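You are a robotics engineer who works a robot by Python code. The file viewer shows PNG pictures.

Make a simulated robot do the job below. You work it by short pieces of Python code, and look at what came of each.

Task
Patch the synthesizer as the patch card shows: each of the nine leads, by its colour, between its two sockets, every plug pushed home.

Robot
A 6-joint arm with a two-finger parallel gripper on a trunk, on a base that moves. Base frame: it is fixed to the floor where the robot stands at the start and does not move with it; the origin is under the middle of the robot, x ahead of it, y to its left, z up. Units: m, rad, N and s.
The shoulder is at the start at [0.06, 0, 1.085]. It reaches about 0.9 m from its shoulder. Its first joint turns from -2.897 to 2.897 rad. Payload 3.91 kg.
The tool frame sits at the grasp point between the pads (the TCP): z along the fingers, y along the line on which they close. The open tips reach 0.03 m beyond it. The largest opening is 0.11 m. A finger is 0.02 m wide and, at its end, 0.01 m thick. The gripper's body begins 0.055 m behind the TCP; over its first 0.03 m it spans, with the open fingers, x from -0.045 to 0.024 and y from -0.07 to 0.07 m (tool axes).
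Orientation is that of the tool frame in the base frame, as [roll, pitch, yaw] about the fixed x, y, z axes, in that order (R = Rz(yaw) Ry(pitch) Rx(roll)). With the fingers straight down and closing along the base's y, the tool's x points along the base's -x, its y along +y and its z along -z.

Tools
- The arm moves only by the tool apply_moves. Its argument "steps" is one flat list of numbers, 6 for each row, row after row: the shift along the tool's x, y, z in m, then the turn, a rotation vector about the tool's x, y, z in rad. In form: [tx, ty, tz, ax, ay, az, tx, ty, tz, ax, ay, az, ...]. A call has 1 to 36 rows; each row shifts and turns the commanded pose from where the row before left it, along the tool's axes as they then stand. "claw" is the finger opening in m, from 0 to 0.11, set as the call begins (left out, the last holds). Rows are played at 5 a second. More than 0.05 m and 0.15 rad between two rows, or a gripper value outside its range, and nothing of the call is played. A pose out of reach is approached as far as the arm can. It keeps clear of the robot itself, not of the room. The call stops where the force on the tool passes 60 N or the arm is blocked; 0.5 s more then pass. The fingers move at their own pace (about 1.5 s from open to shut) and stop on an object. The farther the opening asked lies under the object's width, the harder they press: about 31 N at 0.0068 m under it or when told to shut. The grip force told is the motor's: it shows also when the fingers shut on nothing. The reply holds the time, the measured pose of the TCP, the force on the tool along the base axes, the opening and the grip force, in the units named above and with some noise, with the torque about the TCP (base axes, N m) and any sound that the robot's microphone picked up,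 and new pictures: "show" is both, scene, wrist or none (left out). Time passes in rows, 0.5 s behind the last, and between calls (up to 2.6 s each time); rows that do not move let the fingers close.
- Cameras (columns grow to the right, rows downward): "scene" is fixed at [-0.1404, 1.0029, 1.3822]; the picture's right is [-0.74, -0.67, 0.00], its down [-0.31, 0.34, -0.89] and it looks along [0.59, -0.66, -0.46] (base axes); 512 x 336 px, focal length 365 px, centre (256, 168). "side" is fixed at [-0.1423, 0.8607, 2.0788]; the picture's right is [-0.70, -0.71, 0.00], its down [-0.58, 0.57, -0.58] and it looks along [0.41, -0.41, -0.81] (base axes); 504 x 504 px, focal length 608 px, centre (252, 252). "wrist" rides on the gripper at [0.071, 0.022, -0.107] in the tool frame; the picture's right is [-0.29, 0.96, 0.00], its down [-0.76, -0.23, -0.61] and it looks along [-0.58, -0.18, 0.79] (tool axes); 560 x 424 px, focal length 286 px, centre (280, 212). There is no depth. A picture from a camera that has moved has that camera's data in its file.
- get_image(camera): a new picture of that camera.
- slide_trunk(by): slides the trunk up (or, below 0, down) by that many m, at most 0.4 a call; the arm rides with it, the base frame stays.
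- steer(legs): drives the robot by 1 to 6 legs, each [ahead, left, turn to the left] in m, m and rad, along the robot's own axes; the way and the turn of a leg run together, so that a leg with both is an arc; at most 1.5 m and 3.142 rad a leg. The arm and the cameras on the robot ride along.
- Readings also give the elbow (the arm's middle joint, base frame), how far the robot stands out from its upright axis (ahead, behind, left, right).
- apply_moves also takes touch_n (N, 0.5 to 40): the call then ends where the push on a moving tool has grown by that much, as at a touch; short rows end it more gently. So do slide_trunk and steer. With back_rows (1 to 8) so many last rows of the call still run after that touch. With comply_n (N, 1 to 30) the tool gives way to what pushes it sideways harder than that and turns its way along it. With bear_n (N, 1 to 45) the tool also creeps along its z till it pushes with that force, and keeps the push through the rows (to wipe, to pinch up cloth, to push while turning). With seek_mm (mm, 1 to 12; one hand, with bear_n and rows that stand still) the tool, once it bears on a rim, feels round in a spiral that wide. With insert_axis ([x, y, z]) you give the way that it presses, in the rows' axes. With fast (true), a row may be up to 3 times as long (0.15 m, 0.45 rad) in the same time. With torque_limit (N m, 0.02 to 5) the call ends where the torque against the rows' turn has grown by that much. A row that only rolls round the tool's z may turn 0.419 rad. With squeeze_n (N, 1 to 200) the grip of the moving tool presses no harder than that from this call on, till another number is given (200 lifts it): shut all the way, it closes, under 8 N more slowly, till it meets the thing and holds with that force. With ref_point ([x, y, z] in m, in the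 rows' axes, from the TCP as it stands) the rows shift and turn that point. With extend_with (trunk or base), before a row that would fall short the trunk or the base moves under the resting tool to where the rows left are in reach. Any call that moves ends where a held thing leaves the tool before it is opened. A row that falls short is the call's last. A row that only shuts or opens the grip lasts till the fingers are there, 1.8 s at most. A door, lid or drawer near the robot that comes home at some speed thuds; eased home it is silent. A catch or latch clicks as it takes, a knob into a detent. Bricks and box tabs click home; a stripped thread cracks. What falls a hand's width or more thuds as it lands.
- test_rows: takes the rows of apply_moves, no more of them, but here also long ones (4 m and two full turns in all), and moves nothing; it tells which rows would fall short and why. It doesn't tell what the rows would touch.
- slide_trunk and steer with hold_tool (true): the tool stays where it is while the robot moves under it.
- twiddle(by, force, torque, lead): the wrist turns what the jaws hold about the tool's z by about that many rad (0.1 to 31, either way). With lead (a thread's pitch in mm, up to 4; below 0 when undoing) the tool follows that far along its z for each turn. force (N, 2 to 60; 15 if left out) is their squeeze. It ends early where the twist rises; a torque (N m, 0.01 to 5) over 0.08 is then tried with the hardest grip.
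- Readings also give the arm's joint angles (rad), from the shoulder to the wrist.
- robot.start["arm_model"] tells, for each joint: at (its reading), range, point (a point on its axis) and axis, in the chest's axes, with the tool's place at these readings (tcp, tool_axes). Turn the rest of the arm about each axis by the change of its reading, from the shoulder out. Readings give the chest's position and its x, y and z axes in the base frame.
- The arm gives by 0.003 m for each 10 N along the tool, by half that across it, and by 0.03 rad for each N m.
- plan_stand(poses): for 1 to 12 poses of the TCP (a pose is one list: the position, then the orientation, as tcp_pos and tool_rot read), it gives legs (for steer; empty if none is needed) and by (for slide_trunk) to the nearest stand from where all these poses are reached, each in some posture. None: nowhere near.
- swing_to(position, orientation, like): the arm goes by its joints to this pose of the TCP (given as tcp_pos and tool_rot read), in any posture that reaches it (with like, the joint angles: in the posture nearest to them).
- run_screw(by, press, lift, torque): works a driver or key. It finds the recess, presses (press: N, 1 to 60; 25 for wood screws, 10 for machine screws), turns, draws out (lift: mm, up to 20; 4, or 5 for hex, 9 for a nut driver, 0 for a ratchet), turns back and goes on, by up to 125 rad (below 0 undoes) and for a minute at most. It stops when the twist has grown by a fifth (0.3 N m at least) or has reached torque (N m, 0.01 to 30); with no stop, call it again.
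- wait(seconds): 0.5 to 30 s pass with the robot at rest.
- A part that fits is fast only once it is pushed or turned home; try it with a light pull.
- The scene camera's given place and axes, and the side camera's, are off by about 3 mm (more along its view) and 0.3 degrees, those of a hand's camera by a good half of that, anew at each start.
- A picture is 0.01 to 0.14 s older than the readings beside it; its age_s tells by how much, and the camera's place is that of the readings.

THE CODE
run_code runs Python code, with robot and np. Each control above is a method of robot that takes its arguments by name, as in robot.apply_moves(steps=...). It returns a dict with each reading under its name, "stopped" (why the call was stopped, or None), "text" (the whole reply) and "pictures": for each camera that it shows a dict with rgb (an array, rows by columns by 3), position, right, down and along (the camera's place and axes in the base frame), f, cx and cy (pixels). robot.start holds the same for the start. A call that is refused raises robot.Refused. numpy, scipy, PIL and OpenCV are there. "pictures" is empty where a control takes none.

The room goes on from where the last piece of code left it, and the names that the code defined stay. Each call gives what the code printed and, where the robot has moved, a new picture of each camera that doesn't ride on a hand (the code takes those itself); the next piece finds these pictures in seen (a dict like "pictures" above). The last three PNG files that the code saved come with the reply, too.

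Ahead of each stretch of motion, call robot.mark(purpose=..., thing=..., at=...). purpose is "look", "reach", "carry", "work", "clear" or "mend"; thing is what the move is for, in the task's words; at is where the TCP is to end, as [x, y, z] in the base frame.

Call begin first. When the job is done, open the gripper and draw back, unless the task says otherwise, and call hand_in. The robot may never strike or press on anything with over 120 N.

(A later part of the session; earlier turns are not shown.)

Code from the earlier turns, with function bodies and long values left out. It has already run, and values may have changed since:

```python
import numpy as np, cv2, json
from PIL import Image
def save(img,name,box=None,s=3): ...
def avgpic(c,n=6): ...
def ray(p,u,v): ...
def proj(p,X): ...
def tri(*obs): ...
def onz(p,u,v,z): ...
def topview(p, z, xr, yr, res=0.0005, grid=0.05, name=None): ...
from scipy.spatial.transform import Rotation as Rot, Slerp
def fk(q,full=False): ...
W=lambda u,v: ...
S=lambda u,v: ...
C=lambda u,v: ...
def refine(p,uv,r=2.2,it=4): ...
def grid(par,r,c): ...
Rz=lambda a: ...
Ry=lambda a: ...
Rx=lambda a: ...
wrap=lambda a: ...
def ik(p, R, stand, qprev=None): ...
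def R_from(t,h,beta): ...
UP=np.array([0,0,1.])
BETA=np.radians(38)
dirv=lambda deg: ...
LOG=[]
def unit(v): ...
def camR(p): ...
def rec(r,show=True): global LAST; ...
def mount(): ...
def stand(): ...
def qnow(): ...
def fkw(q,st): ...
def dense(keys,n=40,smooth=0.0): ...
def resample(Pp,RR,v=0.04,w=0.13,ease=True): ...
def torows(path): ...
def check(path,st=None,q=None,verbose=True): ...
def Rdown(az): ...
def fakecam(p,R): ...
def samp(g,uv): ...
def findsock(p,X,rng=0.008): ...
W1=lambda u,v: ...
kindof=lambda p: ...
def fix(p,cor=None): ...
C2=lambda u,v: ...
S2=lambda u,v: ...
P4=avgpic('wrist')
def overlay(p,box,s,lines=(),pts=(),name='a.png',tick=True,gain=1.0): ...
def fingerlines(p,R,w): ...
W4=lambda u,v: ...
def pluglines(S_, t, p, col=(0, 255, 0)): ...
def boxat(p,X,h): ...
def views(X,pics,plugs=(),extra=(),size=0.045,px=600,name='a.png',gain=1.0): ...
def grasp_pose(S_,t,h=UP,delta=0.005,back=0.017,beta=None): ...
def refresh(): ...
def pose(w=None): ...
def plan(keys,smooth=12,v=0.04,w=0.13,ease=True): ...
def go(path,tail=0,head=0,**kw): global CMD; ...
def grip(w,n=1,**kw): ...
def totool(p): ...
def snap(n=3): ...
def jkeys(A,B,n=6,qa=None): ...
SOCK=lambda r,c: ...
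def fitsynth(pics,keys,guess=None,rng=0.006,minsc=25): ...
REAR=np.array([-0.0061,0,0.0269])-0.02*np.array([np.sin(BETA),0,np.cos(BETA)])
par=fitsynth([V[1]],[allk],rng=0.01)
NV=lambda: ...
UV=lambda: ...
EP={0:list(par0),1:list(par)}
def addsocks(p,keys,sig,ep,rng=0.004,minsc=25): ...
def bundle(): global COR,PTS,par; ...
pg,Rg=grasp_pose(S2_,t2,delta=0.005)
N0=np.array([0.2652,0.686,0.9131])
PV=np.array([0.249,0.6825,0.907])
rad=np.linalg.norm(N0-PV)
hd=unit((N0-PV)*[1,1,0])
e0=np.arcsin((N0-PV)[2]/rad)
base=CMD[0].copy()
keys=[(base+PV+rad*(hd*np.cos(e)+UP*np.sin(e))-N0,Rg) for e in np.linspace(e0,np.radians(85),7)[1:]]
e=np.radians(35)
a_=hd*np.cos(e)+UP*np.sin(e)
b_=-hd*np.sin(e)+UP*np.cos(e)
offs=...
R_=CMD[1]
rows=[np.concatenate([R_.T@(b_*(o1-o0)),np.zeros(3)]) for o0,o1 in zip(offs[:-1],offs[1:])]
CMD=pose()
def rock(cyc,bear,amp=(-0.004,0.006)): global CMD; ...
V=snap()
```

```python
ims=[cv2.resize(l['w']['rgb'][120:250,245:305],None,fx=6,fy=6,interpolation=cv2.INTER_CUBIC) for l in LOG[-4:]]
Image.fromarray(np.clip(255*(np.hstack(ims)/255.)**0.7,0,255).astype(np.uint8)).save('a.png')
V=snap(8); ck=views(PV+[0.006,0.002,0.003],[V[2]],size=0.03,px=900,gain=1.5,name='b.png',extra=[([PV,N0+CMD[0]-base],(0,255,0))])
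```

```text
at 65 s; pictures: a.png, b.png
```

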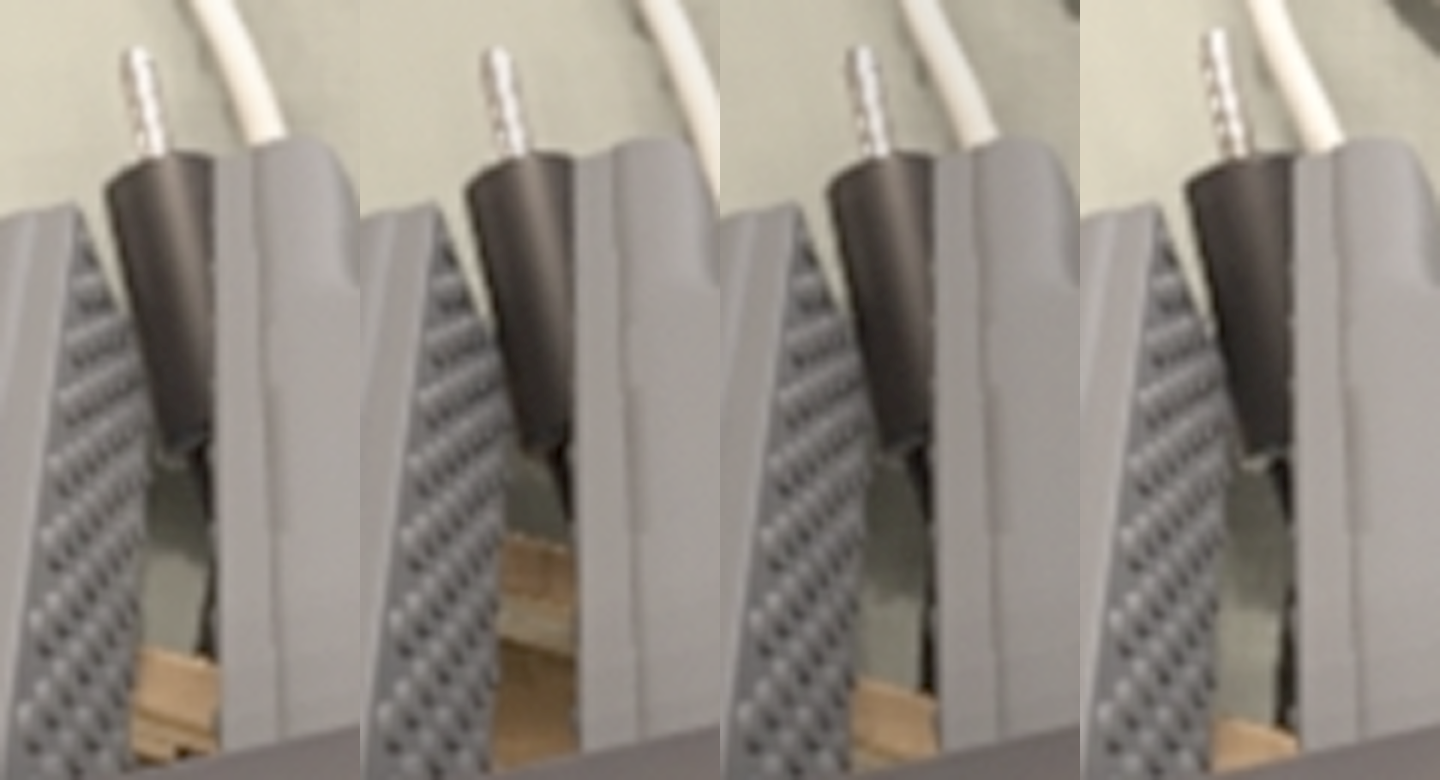

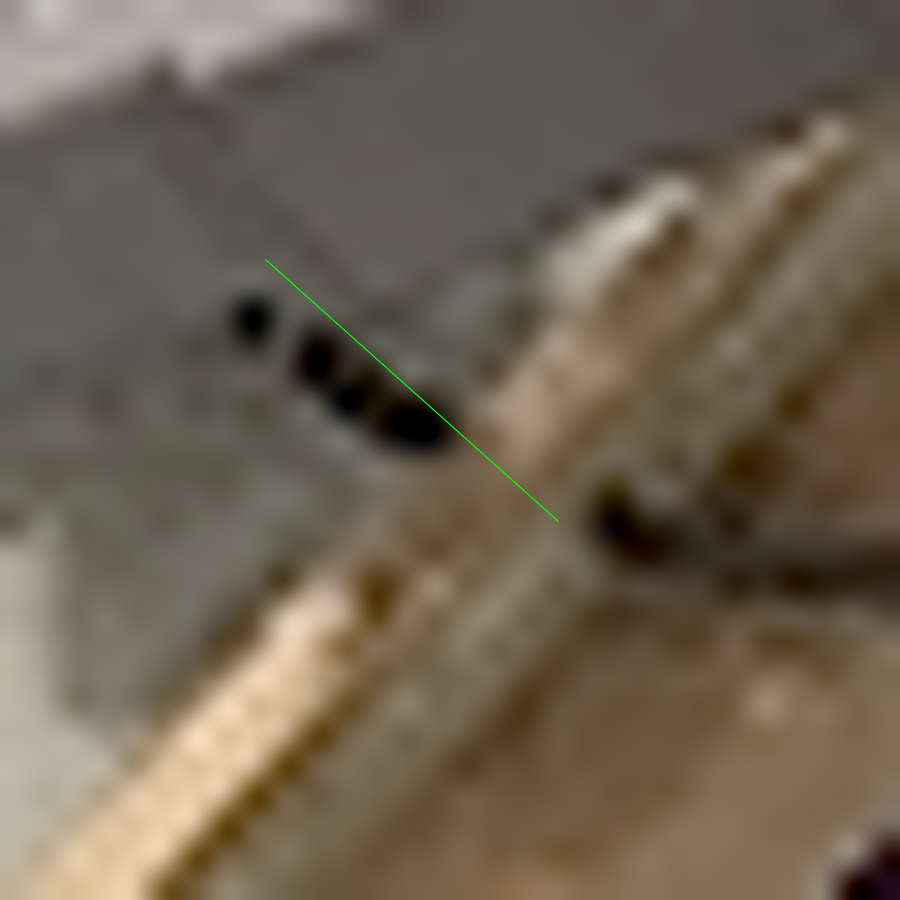

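```python
e=np.radians(42); a_=hd*np.cos(e)+UP*np.sin(e); b_=-hd*np.sin(e)+UP*np.cos(e)
rock(3,8)
V=snap(6); ck=views(PV+[0.012,0.003,0.005],V,size=0.045,px=520,gain=1.5)
print(np.array(fitsynth([V[1]],[[(r_,c_) for r_ in range(2) for c_ in range(8)]]))-EP[1])
```

```text
t 71.3 tcp [0.2663, 0.6838, 0.9409] F [-8.2, -2.7, -4.3] M [-0.1, 0.23, 0.0] w 0.0108 ff 31.2 q [-1.131, 0.185, 0.0, 1.859, -1.506, 0.337, -1.457] stop None
  >> ['mean force: [-8.19, -2.62, -3.75]', "joints allow a turn about the tool's z of: [4.363, -1.571]"]
neck now [0.2719 0.6857 0.9203] dist 0.026685143129055938
16 rms 0.08 [0.4779 0.5078 0.1664]
[ 0.0006  0.0002  0.     -0.0023  0.      0.    ]
at 71 s; pictures: scene, side, a.png
```

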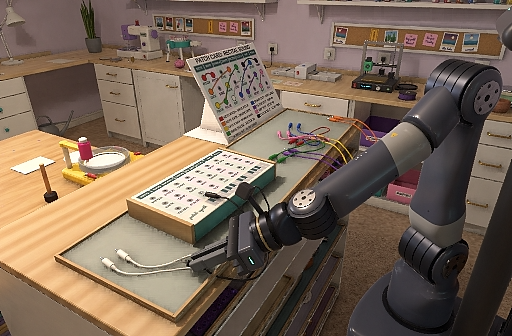

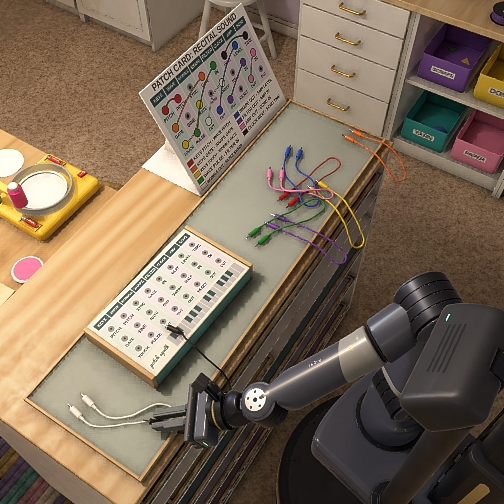

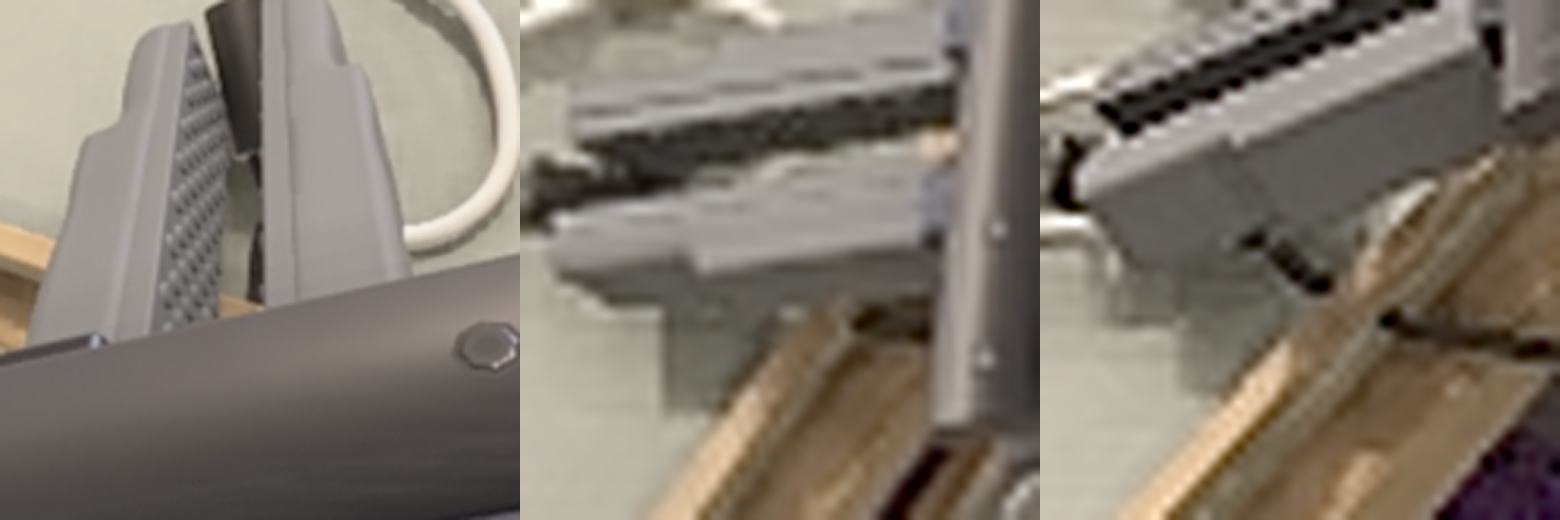

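```python
Ntool=Rg.T@(N0-base)
for l in LOG[-5:]:
    p_,R_=pose(l['w']); print(p_+R_@Ntool, np.round(Rot.from_matrix(R_@Rg.T).as_rotvec(),3), l['r']['contact_force'], l['r']['moment'])
ims=[cv2.resize(l['w']['rgb'][120:250,245:305],None,fx=6,fy=6,interpolation=cv2.INTER_CUBIC) for l in [LOG[-5],LOG[-3],LOG[-2],LOG[-1]]]
Image.fromarray(np.clip(255*(np.hstack(ims)/255.)**0.7,0,255).astype(np.uint8)).save('a.png')
save(V[2]['rgb'],'b.png',(165,170,300,310),8)
ck=views(np.array([0.24,0.70,0.91]),[P4],size=0.02,px=900,gain=1.3,name='c.png')
```

```text
[0.2651 0.6861 0.9131] [-0.     0.002 -0.004] [1.9, -0.3, 0.1] [0.0, -0.05, -0.01]
[0.2512 0.6842 0.9235] [-0.003  0.    -0.005] [3.9, 1.0, -2.4] [0.02, -0.04, 0.0]
[0.2662 0.6874 0.9172] [ 0.001  0.003 -0.002] [-4.2, -2.1, -1.1] [-0.03, 0.1, -0.02]
[0.269  0.6873 0.9186] [-0.     0.007 -0.   ] [-7.4, -3.6, -2.9] [-0.09, 0.22, 0.02]
[0.2717 0.6857 0.9203] [-0.002  0.008 -0.   ] [-8.2, -2.7, -4.3] [-0.1, 0.23, 0.0]
at 71 s; pictures: a.png, b.png, c.png
```

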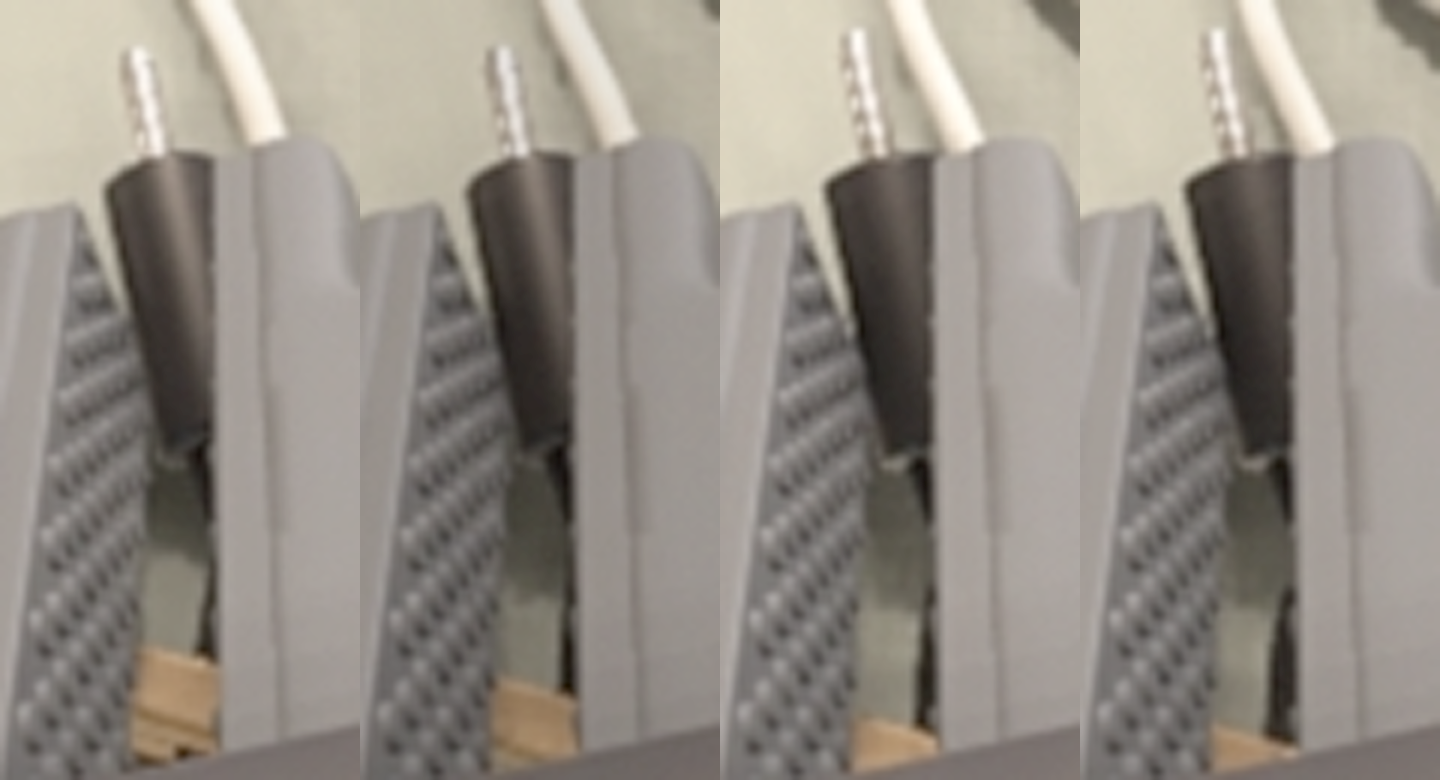

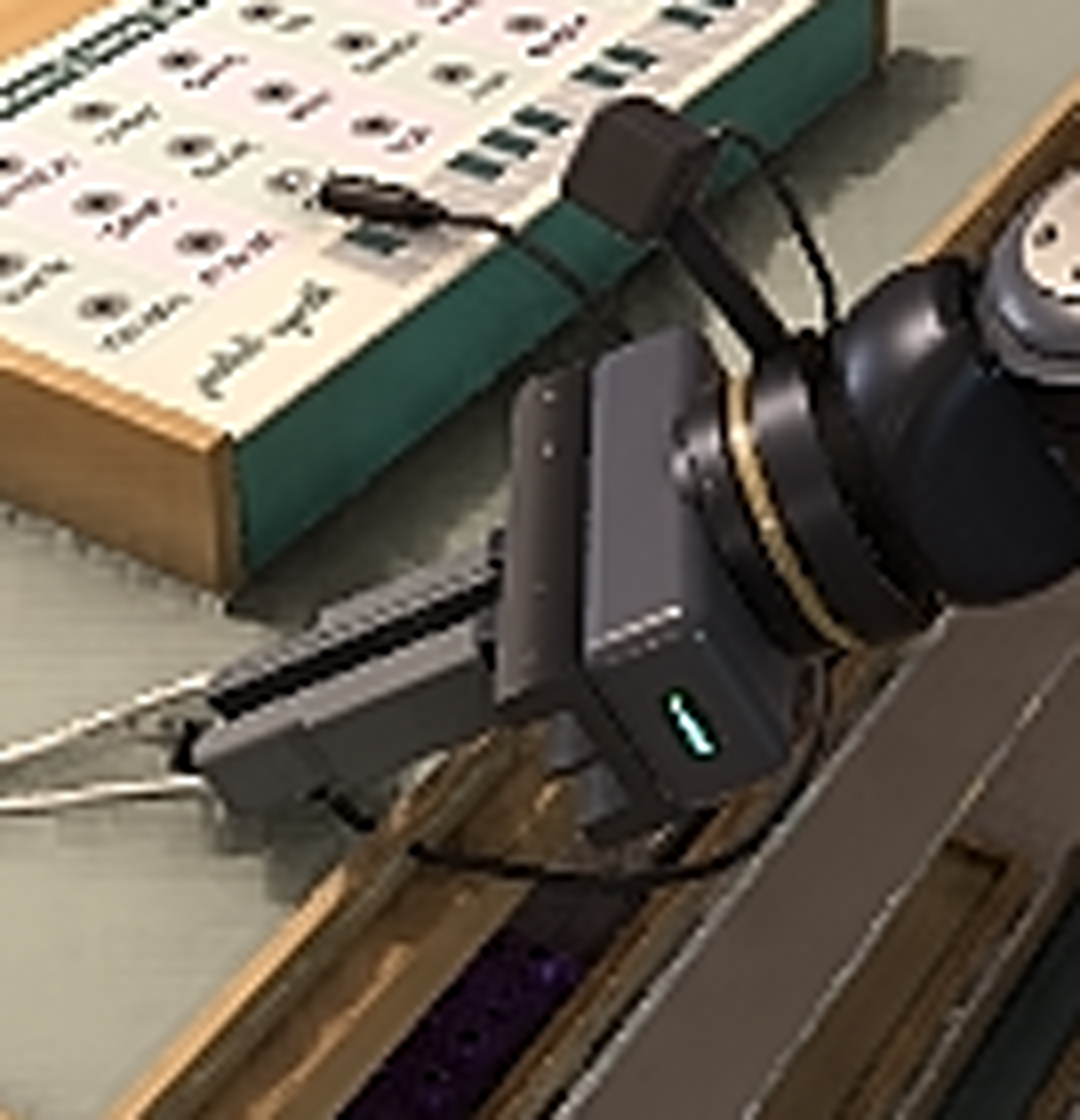

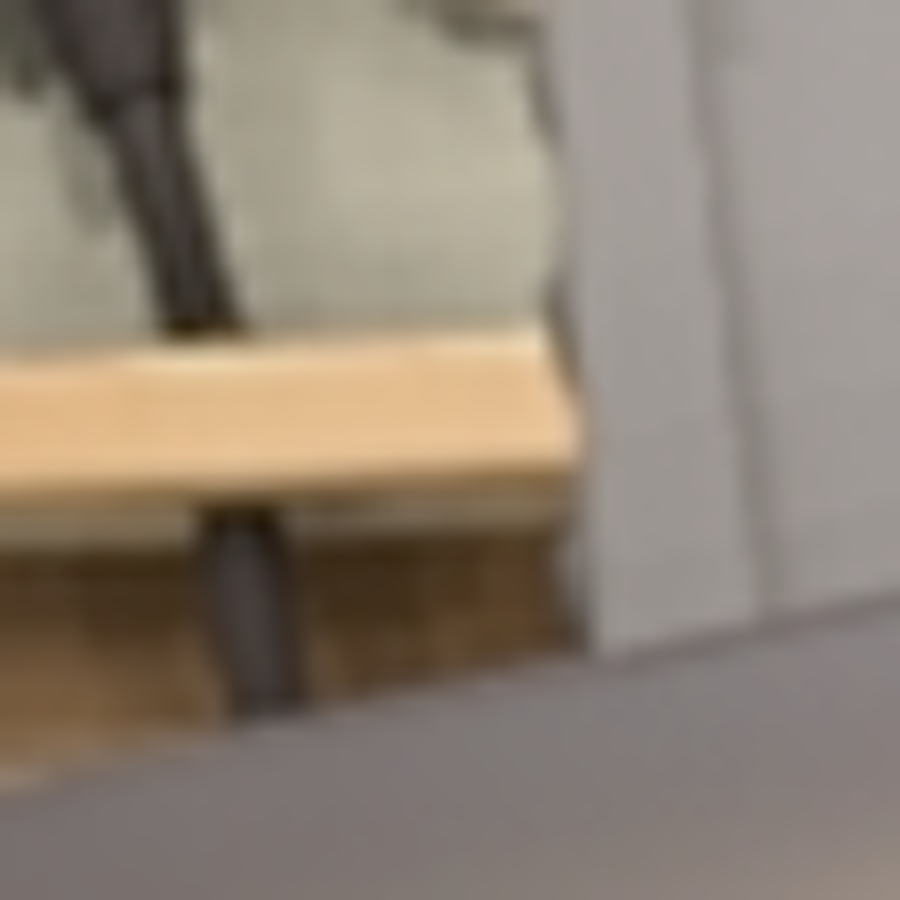

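```python
def neck(): p_,R_=pose(); return p_+R_@Ntool
def pull(dirn,bear,shifts,n=36):
    global CMD
    R_=CMD[1]; rows=np.zeros((n,6))
    for i,s in enumerate(shifts): rows[i,:3]=R_.T@s
    r=rec(robot.apply_moves(steps=[float(x) for x in rows.ravel()],bear_n=bear,insert_axis=[float(x) for x in R_.T@unit(dirn)]))
    CMD=pose(); print('neck',neck(),'dist',np.linalg.norm(neck()-PV))
pull(UP,6,[-hd*0.0015]*13,n=30)
V=snap(6); ck=views(PV+[0.006,0.003,0.01],V,size=0.045,px=520,gain=1.5)
print(np.array(fitsynth([V[1]],[[(r_,c_) for r_ in range(2) for c_ in range(8)]]))-EP[1])
```

```text
t 77.5 tcp [0.2503, 0.6813, 0.9525] F [0.4, -1.0, -5.2] M [-0.04, 0.0, -0.02] w 0.0108 ff 30.7 q [-1.18, 0.143, 0.0, 1.866, -1.424, 0.389, -1.525] stop None
  >> ['mean force: [0.6, -0.76, -4.55]', "joints allow a turn about the tool's z of: [4.538, -1.396]"]
neck [0.2543 0.6842 0.9329] dist 0.0264755647496571
16 rms 0.08 [0.4779 0.5078 0.1664]
[ 0.0006  0.0002  0.     -0.0023  0.      0.    ]
at 78 s; pictures: scene, side, a.png
```

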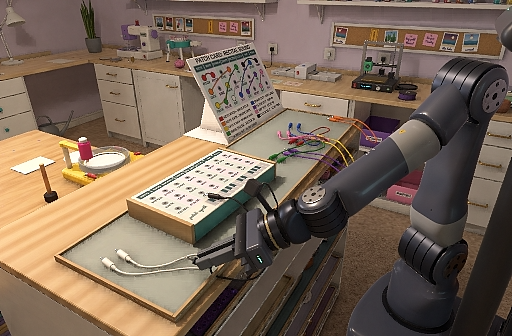

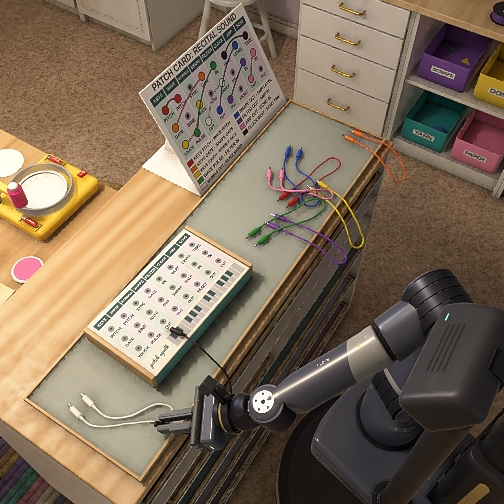

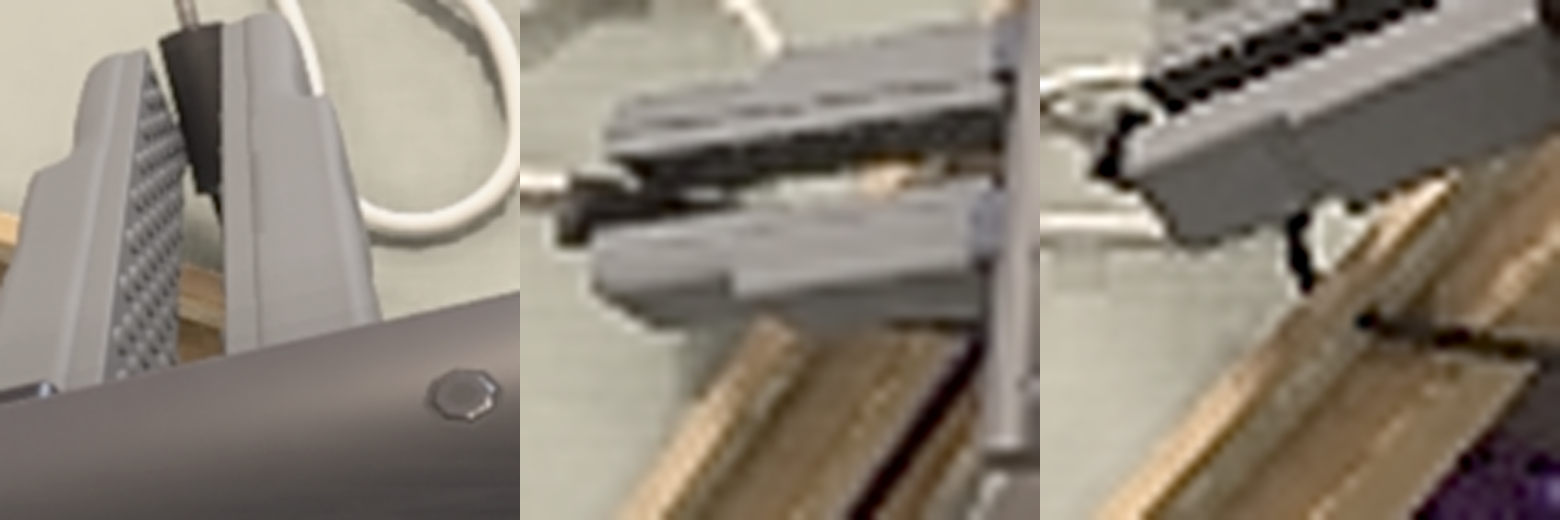

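```python
J1=np.array([0.257,0.683,0.908]); Na=np.array([0.2557,0.6855,0.928])-[0,0,0.001]; rad=0.0195; base2=CMD[0].copy()
keys=[(base2+J1+rad*(hd*np.cos(e)+UP*np.sin(e))-Na,CMD[1]) for e in np.radians([75,55,35,18])]
robot.mark(purpose='mend',thing='black lead, lay the caught plug down',at=[float(x) for x in keys[-1][0]])
r=go(plan(keys,v=0.005,smooth=0,ease=False),touch_n=6)
r=grip(0.021,n=1)
V=snap(6); ck=views(PV+[0.016,0.003,0.005],V,size=0.045,px=520,gain=1.5,name='b.png')
ck=views(np.array([0.40,0.57,0.96]),V[1:],size=0.045,px=700,gain=1.2)
```

```text
rows 6 ok True qend [-1.12  0.19  1.86 -1.54  0.34 -1.43] min|q6| 0.34 maxstep [0.01 0.01 0.   0.04 0.01 0.04]
t 79.1 tcp [0.2616, 0.6814, 0.949] F [-4.2, -2.1, -3.8] M [-0.07, 0.17, 0.05] w 0.0108 ff 31.2 q [-1.141, 0.159, 0.0, 1.855, -1.412, 0.347, -1.552] stop stopped in row 5: the force on the tool changed by as much as was asked; the commanded pose now lies on the row's line, as far along as the tool got
  >> ["joints allow a turn about the tool's z of: [4.538, -1.396]", "stopped in row 5: the force on the tool changed by as much as was asked; the commanded pose now lies on the row's line, as far along as the tool got"]
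  err mm [-7.2  0.1  8.1] rot [-0.003  0.011  0.003]
t 80.1 tcp [0.2632, 0.6805, 0.949] F [-0.1, 0.0, -0.6] M [-0.04, -0.02, -0.01] w 0.0205 ff 0.1 q [-1.14, 0.159, 0.0, 1.859, -1.431, 0.342, -1.531] stop None
  >> ['mean force: [-1.15, -0.66, -0.98]', "joints allow a turn about the tool's z of: [4.538, -1.396]"]
at 80 s; pictures: scene, side, b.png, a.png
```

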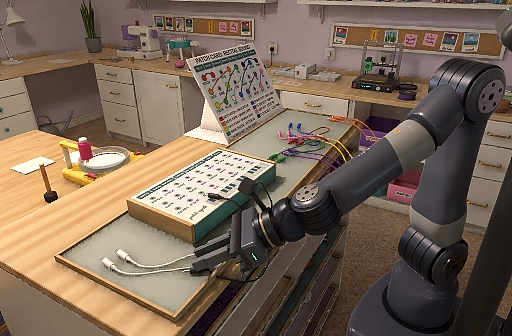

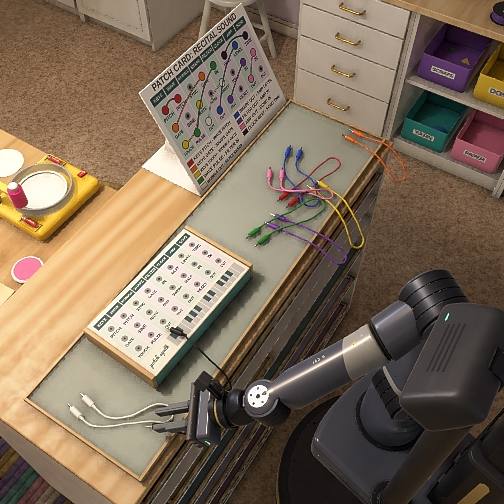

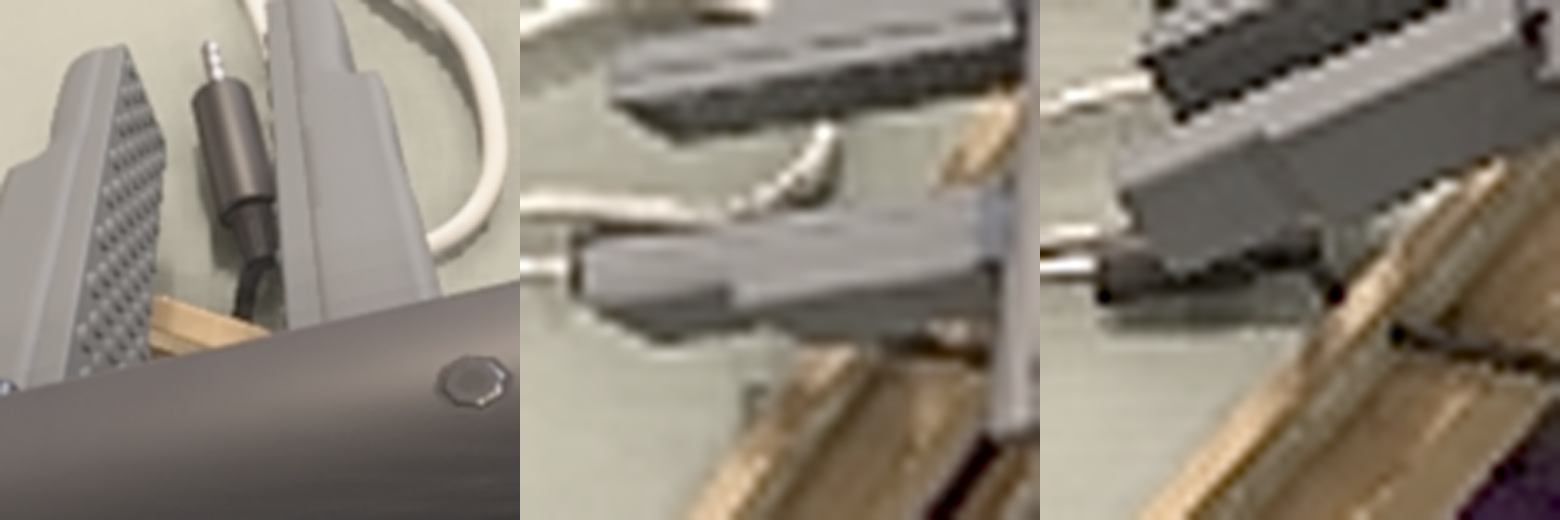

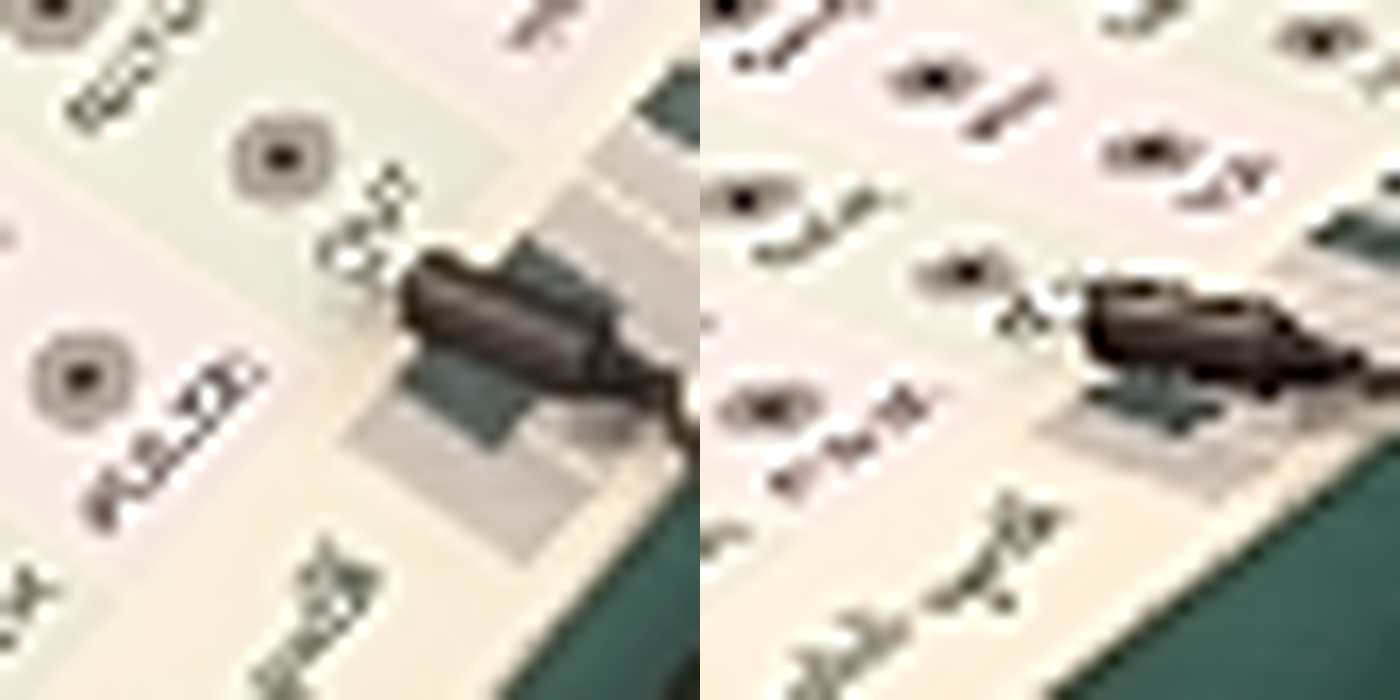

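```python
E={}
for k,o in dict(sh=[(415,288),(1095,325)],rear=[(595,360),(1280,355)],neck=[(665,385),(1355,365)]).items():
    E[k],e=tri(*[ck(*a) for a in o]); print(k,E[k],e)
cb=views(PV+[0.016,0.003,0.005],V,size=0.045,px=520,gain=1.5,name='b.png')
print('b2 neck',tri(cb(258,262),cb(1312,250)),'entry',tri(cb(243,315),cb(1337,297)))
t1=E['sh']-E['neck']; t1[2]=0; t1=unit(t1); S1=E['sh'].copy(); S1[2]=par[2]+0.0055; print(t1)
pg,Rg=grasp_pose(S1,t1,delta=0.0045)
keys=[(CMD[0]+[0.0,0,0.05],CMD[1]),(np.array([0.31,0.62,1.035]),Rg),(pg+[0,0,0.022]-0.006*t1,Rg)]
robot.mark(purpose='mend',thing='black lead, take its first plug again',at=[float(x) for x in pg])
r=go(plan(keys,v=0.03,smooth=8),tail=1)
V=snap(); ck=views(S1-t1*.014,V,[(S1,t1)],size=0.04,px=520,gain=1.4); save(V[2]['rgb'],'c.png',(100,120,320,336),4)
```

```text
sh [0.4035 0.5592 0.9589] [0.0002, 0.0002]
rear [0.3793 0.5501 0.9604] [0.0001, 0.0001]
neck [0.3702 0.5462 0.961 ] [0.0004, 0.0004]
b2 neck (array([0.2638, 0.6844, 0.9163]), [0.0, 0.0]) entry (array([0.2567, 0.6845, 0.9104]), [0.0011, 0.0011])
[0.9316 0.3634 0.    ]
rows 10 ok True qend [-0.79  0.04  1.7  -0.58  0.62 -2.39] min|q6| 0.34 maxstep [0.08 0.04 0.06 0.22 0.13 0.23]
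t 83.1 tcp [0.3657, 0.5448, 1.0046] F [0.3, 0.3, 0.4] M [-0.02, 0.02, 0.01] w 0.0205 ff 0.0 q [-0.794, 0.035, 0.0, 1.7, -0.6, 0.623, -2.361] stop None
  >> ["joints allow a turn about the tool's z of: [5.236, -0.524]"]
  err mm [0.3 1.2 1.8] rot [ 0.004 -0.01  -0.003]
at 83 s; pictures: scene, side, b.png, a.png, c.png
```

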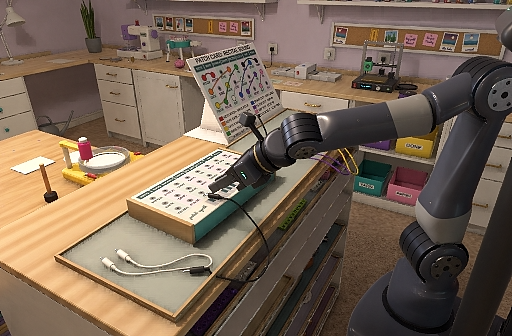

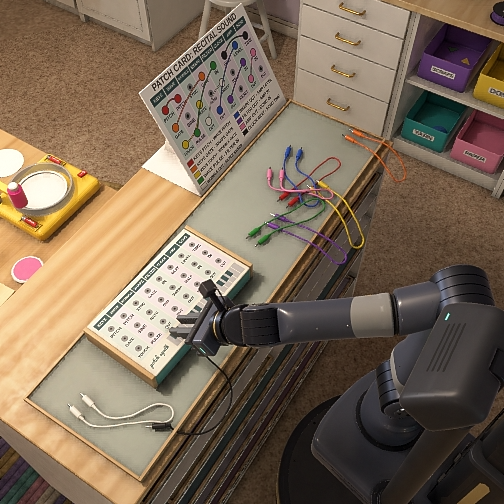

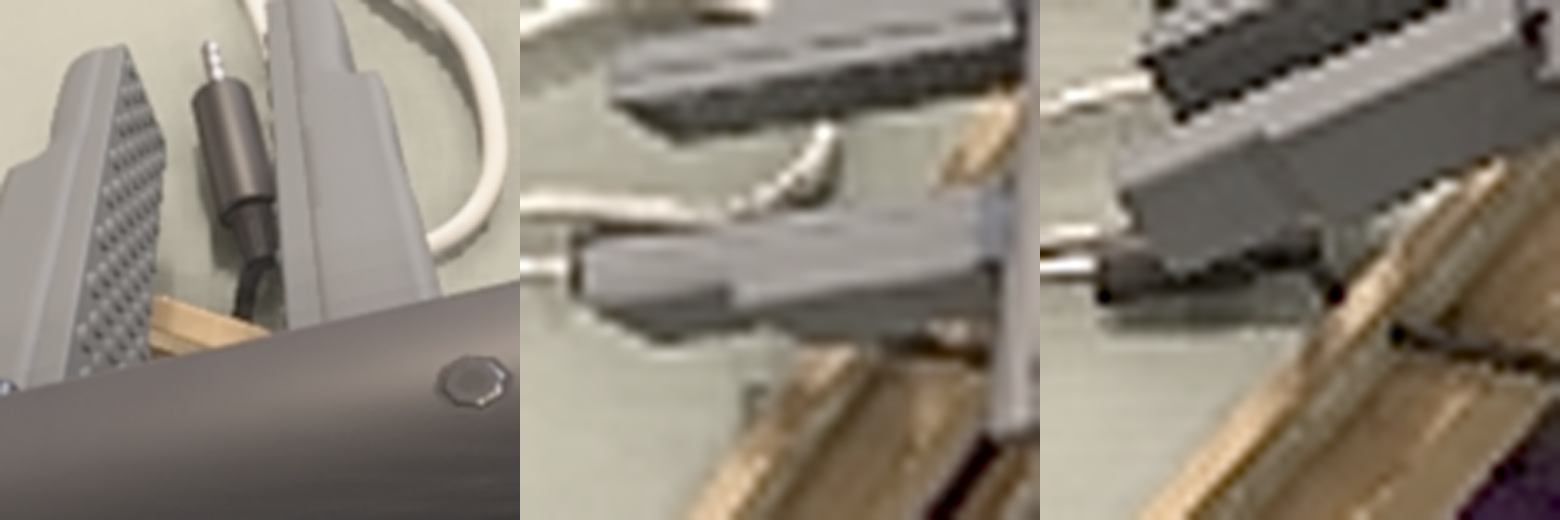

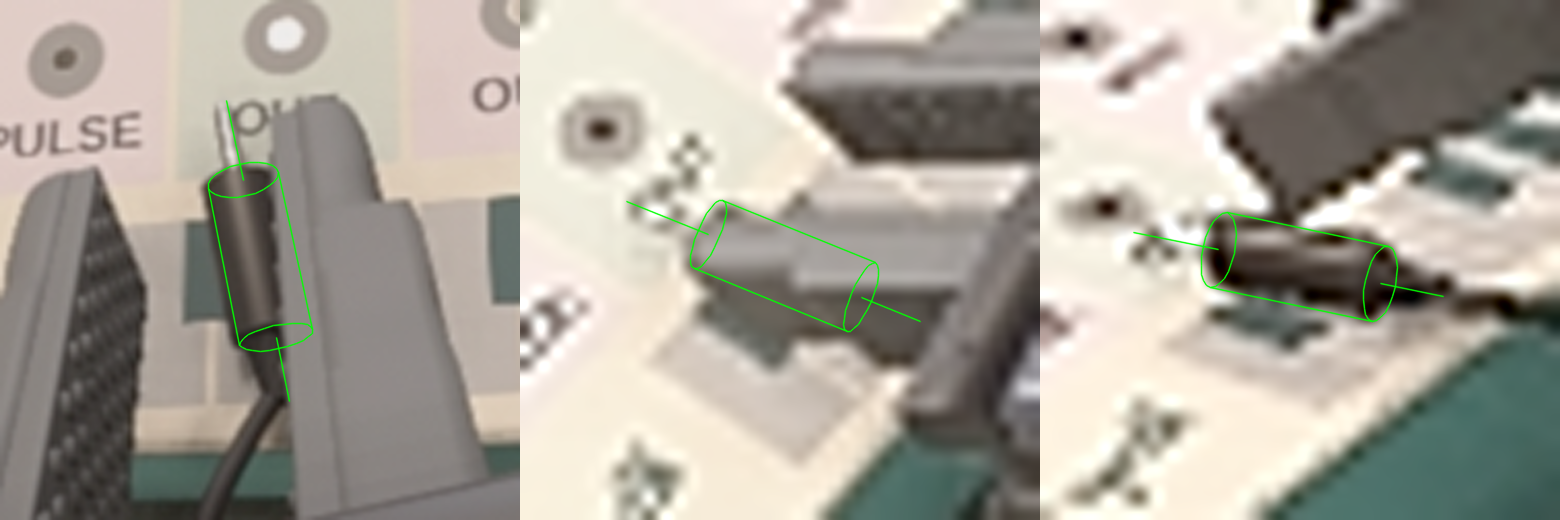

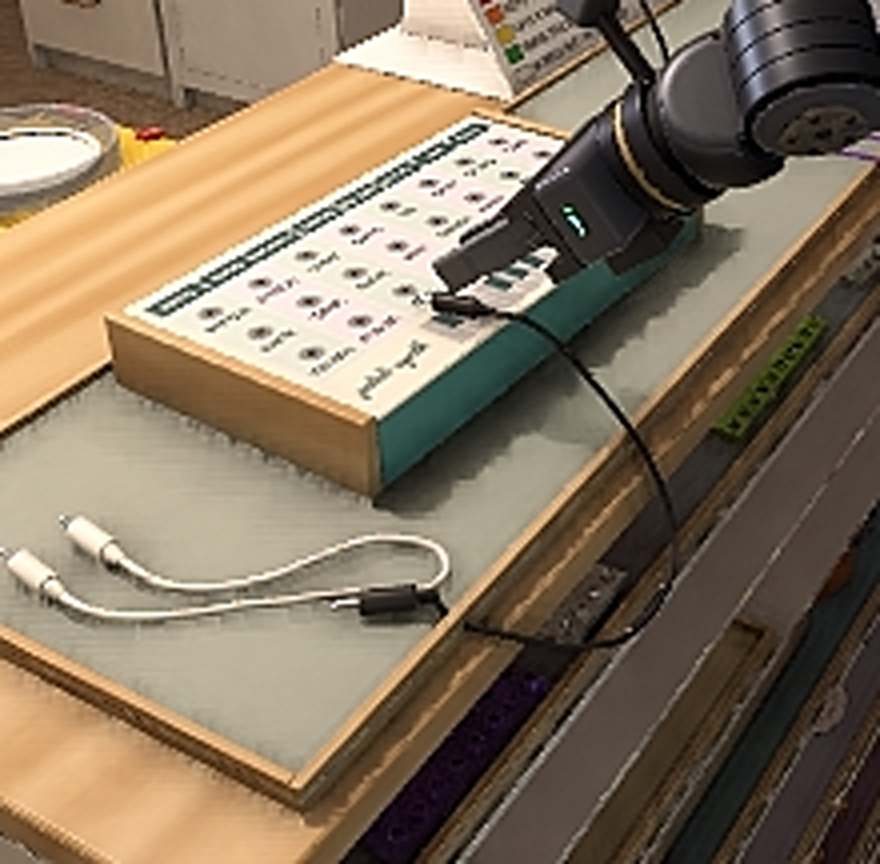

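```python
S1=S1+0.0006*np.cross(UP,t1)-0.0003*t1
pg,Rg=grasp_pose(S1,t1,delta=0.005)
r=go(plan([(pg,Rg)],v=0.004),touch_n=4)
p_,R_=pose(); print('corner z',(p_+R_@np.array([-0.01,0,0.03]))[2])
r=grip(0.0,n=2)
V=snap(); ck=views(S1-t1*.014,V,[(S1,t1)],size=0.04,px=520,gain=1.4)
dn=unit(UP+0.2*NV())
for el,hv in [(78,-NV()),]:
    for hz in (90,135,180,225,270):
        Ru=R_from(dn,dirv(hz+13),BETA); pu=PV+dn*0.34-Ru@REAR; s=ik(pu,Ru,stand()); print(hz,pu,None if s is None else np.round(s,2))
```

```text
rows 8 ok True qend [-0.78  0.07  1.73 -0.63  0.56 -2.32] min|q6| 0.56 maxstep [0.01 0.01 0.01 0.02 0.01 0.02]
t 85.0 tcp [0.3697, 0.5467, 0.9824] F [0.1, 0.4, -0.1] M [0.01, -0.03, 0.02] w 0.0205 ff 0.1 q [-0.785, 0.066, 0.0, 1.74, -0.656, 0.56, -2.299] stop None
  >> ["joints allow a turn about the tool's z of: [5.236, -0.698]"]
  err mm [-0.4 -0.8  1.4] rot [ 0.003 -0.011 -0.002]
corner z 0.9562192691211836
t 86.0 tcp [0.3707, 0.5467, 0.9834] F [0.3, 0.6, 1.4] M [0.03, -0.01, 0.03] w 0.0105 ff 31.1 q [-0.787, 0.066, 0.0, 1.738, -0.658, 0.562, -2.299] stop None
  >> ['mean force: [0.26, 0.02, 0.54]', "joints allow a turn about the tool's z of: [5.236, -0.698]"]
90 [0.3105 0.7146 1.2431] [[-1.15  0.98  0.48 -2.59  1.89 -2.5 ]
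 [-1.15  0.98  0.48  0.55 -1.89  0.64]]
135 [0.2975 0.7053 1.246 ] [[-1.25  0.65  0.99 -2.32  1.7  -1.78]
 [-1.25  0.65  0.99  0.82 -1.7   1.36]]
180 [0.2948 0.689  1.2471] [[-1.21  0.34  1.41 -2.41  1.28 -1.02]
 [-1.21  0.34  1.41  0.73 -1.28  2.12]]
225 [0.3043 0.6756 1.2457] [[-0.95  0.21  1.6  -3.07  1.01  0.11]
 [-0.95  0.21  1.6   0.07 -1.01 -3.03]]
270 [0.32   0.673  1.2427] [[-0.72  0.38  1.45  2.65  1.36  1.13]
 [-0.72  0.38  1.45 -0.49 -1.36 -2.01]]
at 86 s; pictures: scene, side, a.png
```

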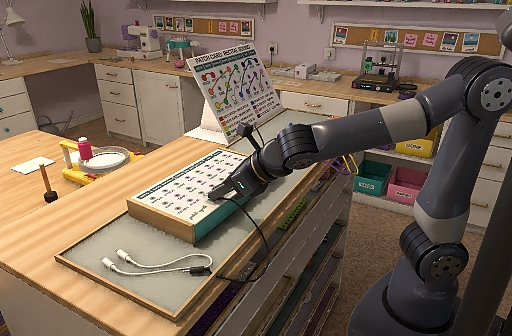

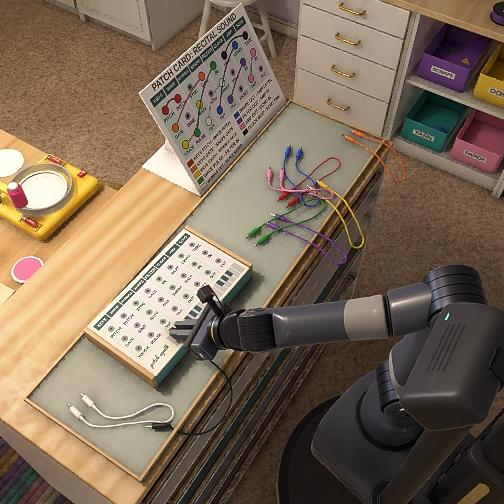

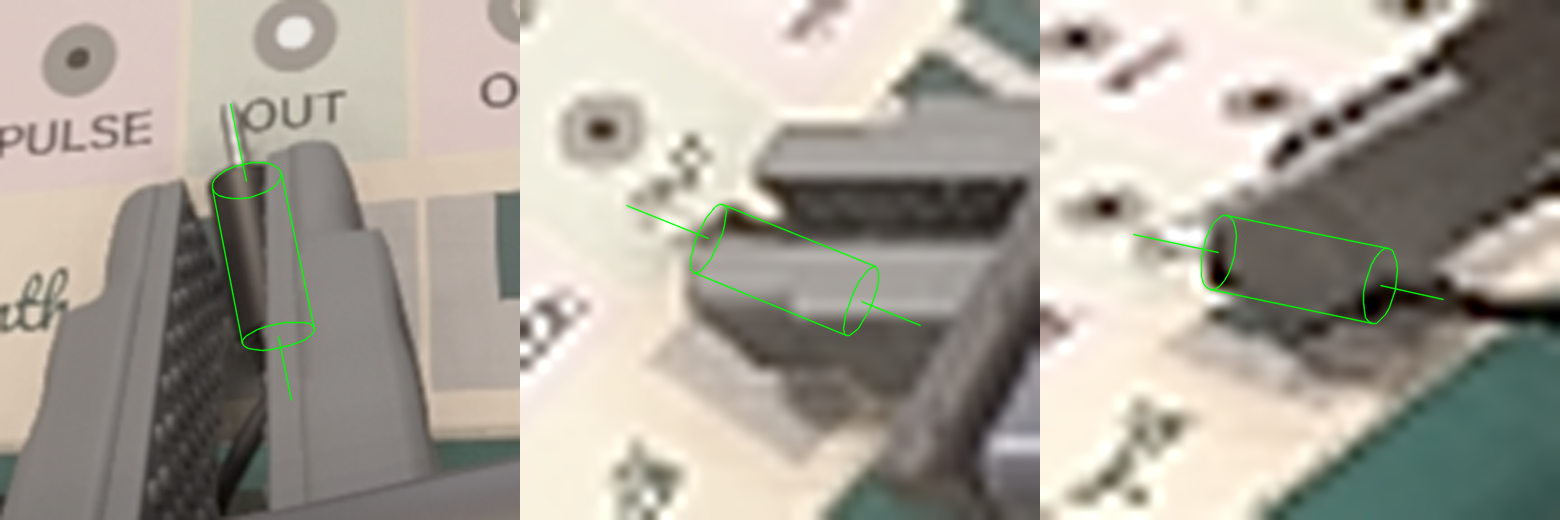

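```python
dn=unit(UP+0.08*NV())
Ru=R_from(dn,dirv(193),BETA); pu=PV+dn*0.33-Ru@REAR
path=plan([(CMD[0]+[0,0,0.04],CMD[1]),(pu,Ru)],v=0.035); Qs=check(path)
robot.mark(purpose='mend',thing='black lead, lift it out of the rim',at=[float(x) for x in pu])
r=go(path,tail=1)
V=snap(6); ck=views(PV+[0.006,0.003,0.01],V[1:],size=0.045,px=700,gain=1.3)
```

```text
rows 14 ok True qend [-1.26  0.33  1.5  -2.51  1.43 -1.  ] min|q6| 0.56 maxstep [0.08 0.05 0.05 0.26 0.1  0.25]
rows 14 ok True qend [-1.26  0.33  1.5  -2.51  1.43 -1.  ] min|q6| 0.56 maxstep [0.08 0.05 0.05 0.26 0.1  0.25]
t 89.3 tcp [0.2502, 0.682, 1.2422] F [-0.7, 0.0, 0.5] M [0.0, 0.04, -0.03] w 0.0105 ff 30.8 q [-1.267, 0.321, 0.0, 1.508, -2.519, 1.438, -1.0] stop None
  >> ["joints allow a turn about the tool's z of: [4.014, -1.92]"]
  err mm [-3.3 -0.7  1.6] rot [ 0.001 -0.013 -0.002]
at 89 s; pictures: scene, side, a.png
```

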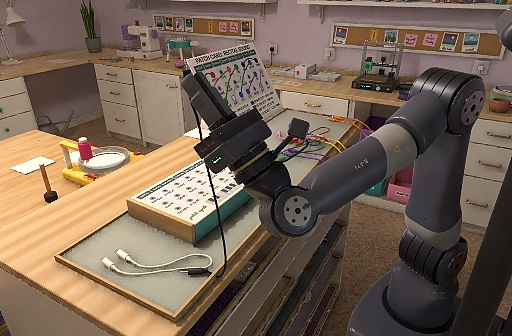

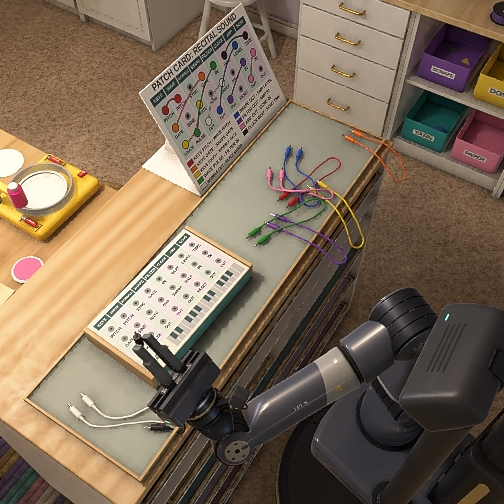

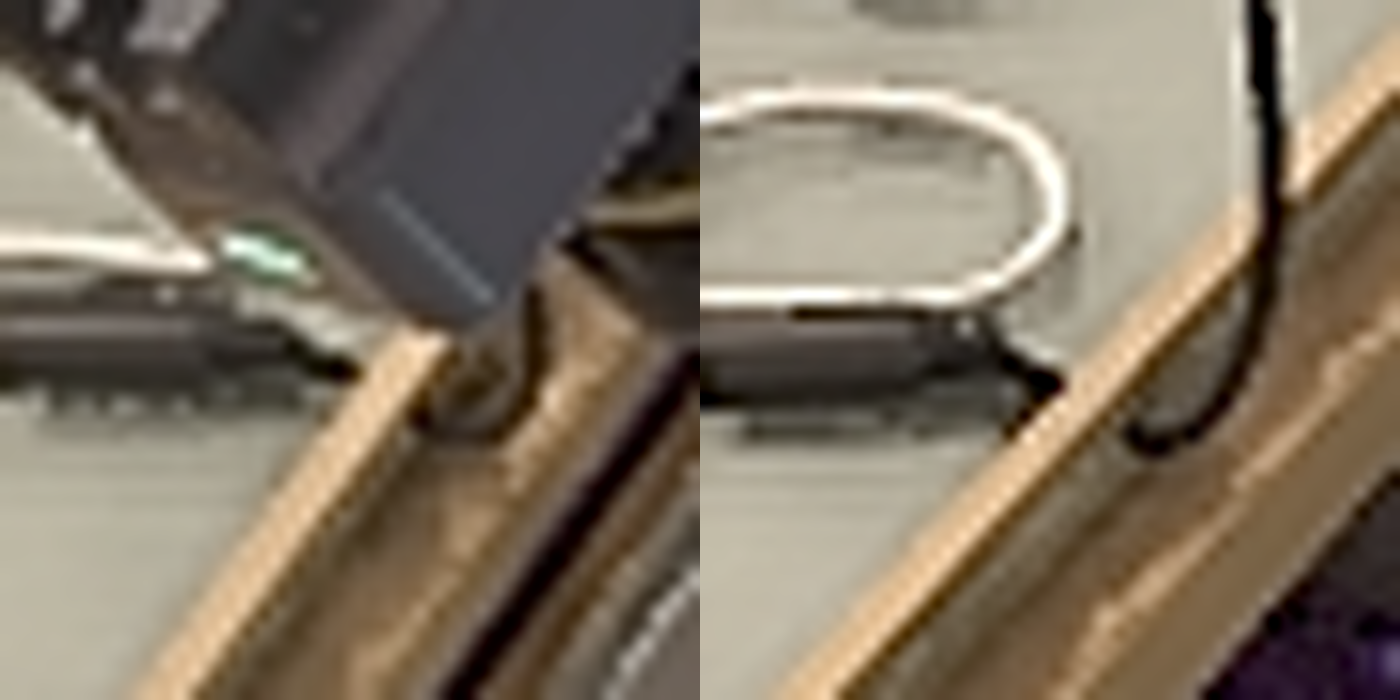

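```python
r=go(plan([(CMD[0]+dn*0.045,Ru)],v=0.002,ease=False),touch_n=11)
Vprev=V
V=snap(6); ck=views(PV+[0.006,0.003,0.01],[Vprev[2],V[2]],size=0.045,px=700,gain=1.3)
save(V[0]['rgb'],'b.png',(220,110,330,230),5)
```

```text
rows 23 ok True qend [-1.25  0.3   1.4  -2.5   1.32 -1.07] min|q6| 1.32 maxstep [0.01 0.   0.01 0.01 0.01 0.  ]
t 92.4 tcp [0.2516, 0.6817, 1.2575] F [-1.3, -0.7, -7.1] M [-0.06, 0.2, -0.01] w 0.0105 ff 31.4 q [-1.264, 0.307, 0.0, 1.471, -2.51, 1.395, -1.028] stop stopped in row 13: the force on the tool changed by as much as was asked; the commanded pose now lies on the row's line, as far along as the tool got
  >> ["joints allow a turn about the tool's z of: [4.014, -1.92]", "stopped in row 13: the force on the tool changed by as much as was asked; the commanded pose now lies on the row's line, as far along as the tool got"]
  err mm [ -5.9  -0.8 -26.4] rot [-0.    -0.006 -0.001]
at 92 s; pictures: scene, side, a.png, b.png
```

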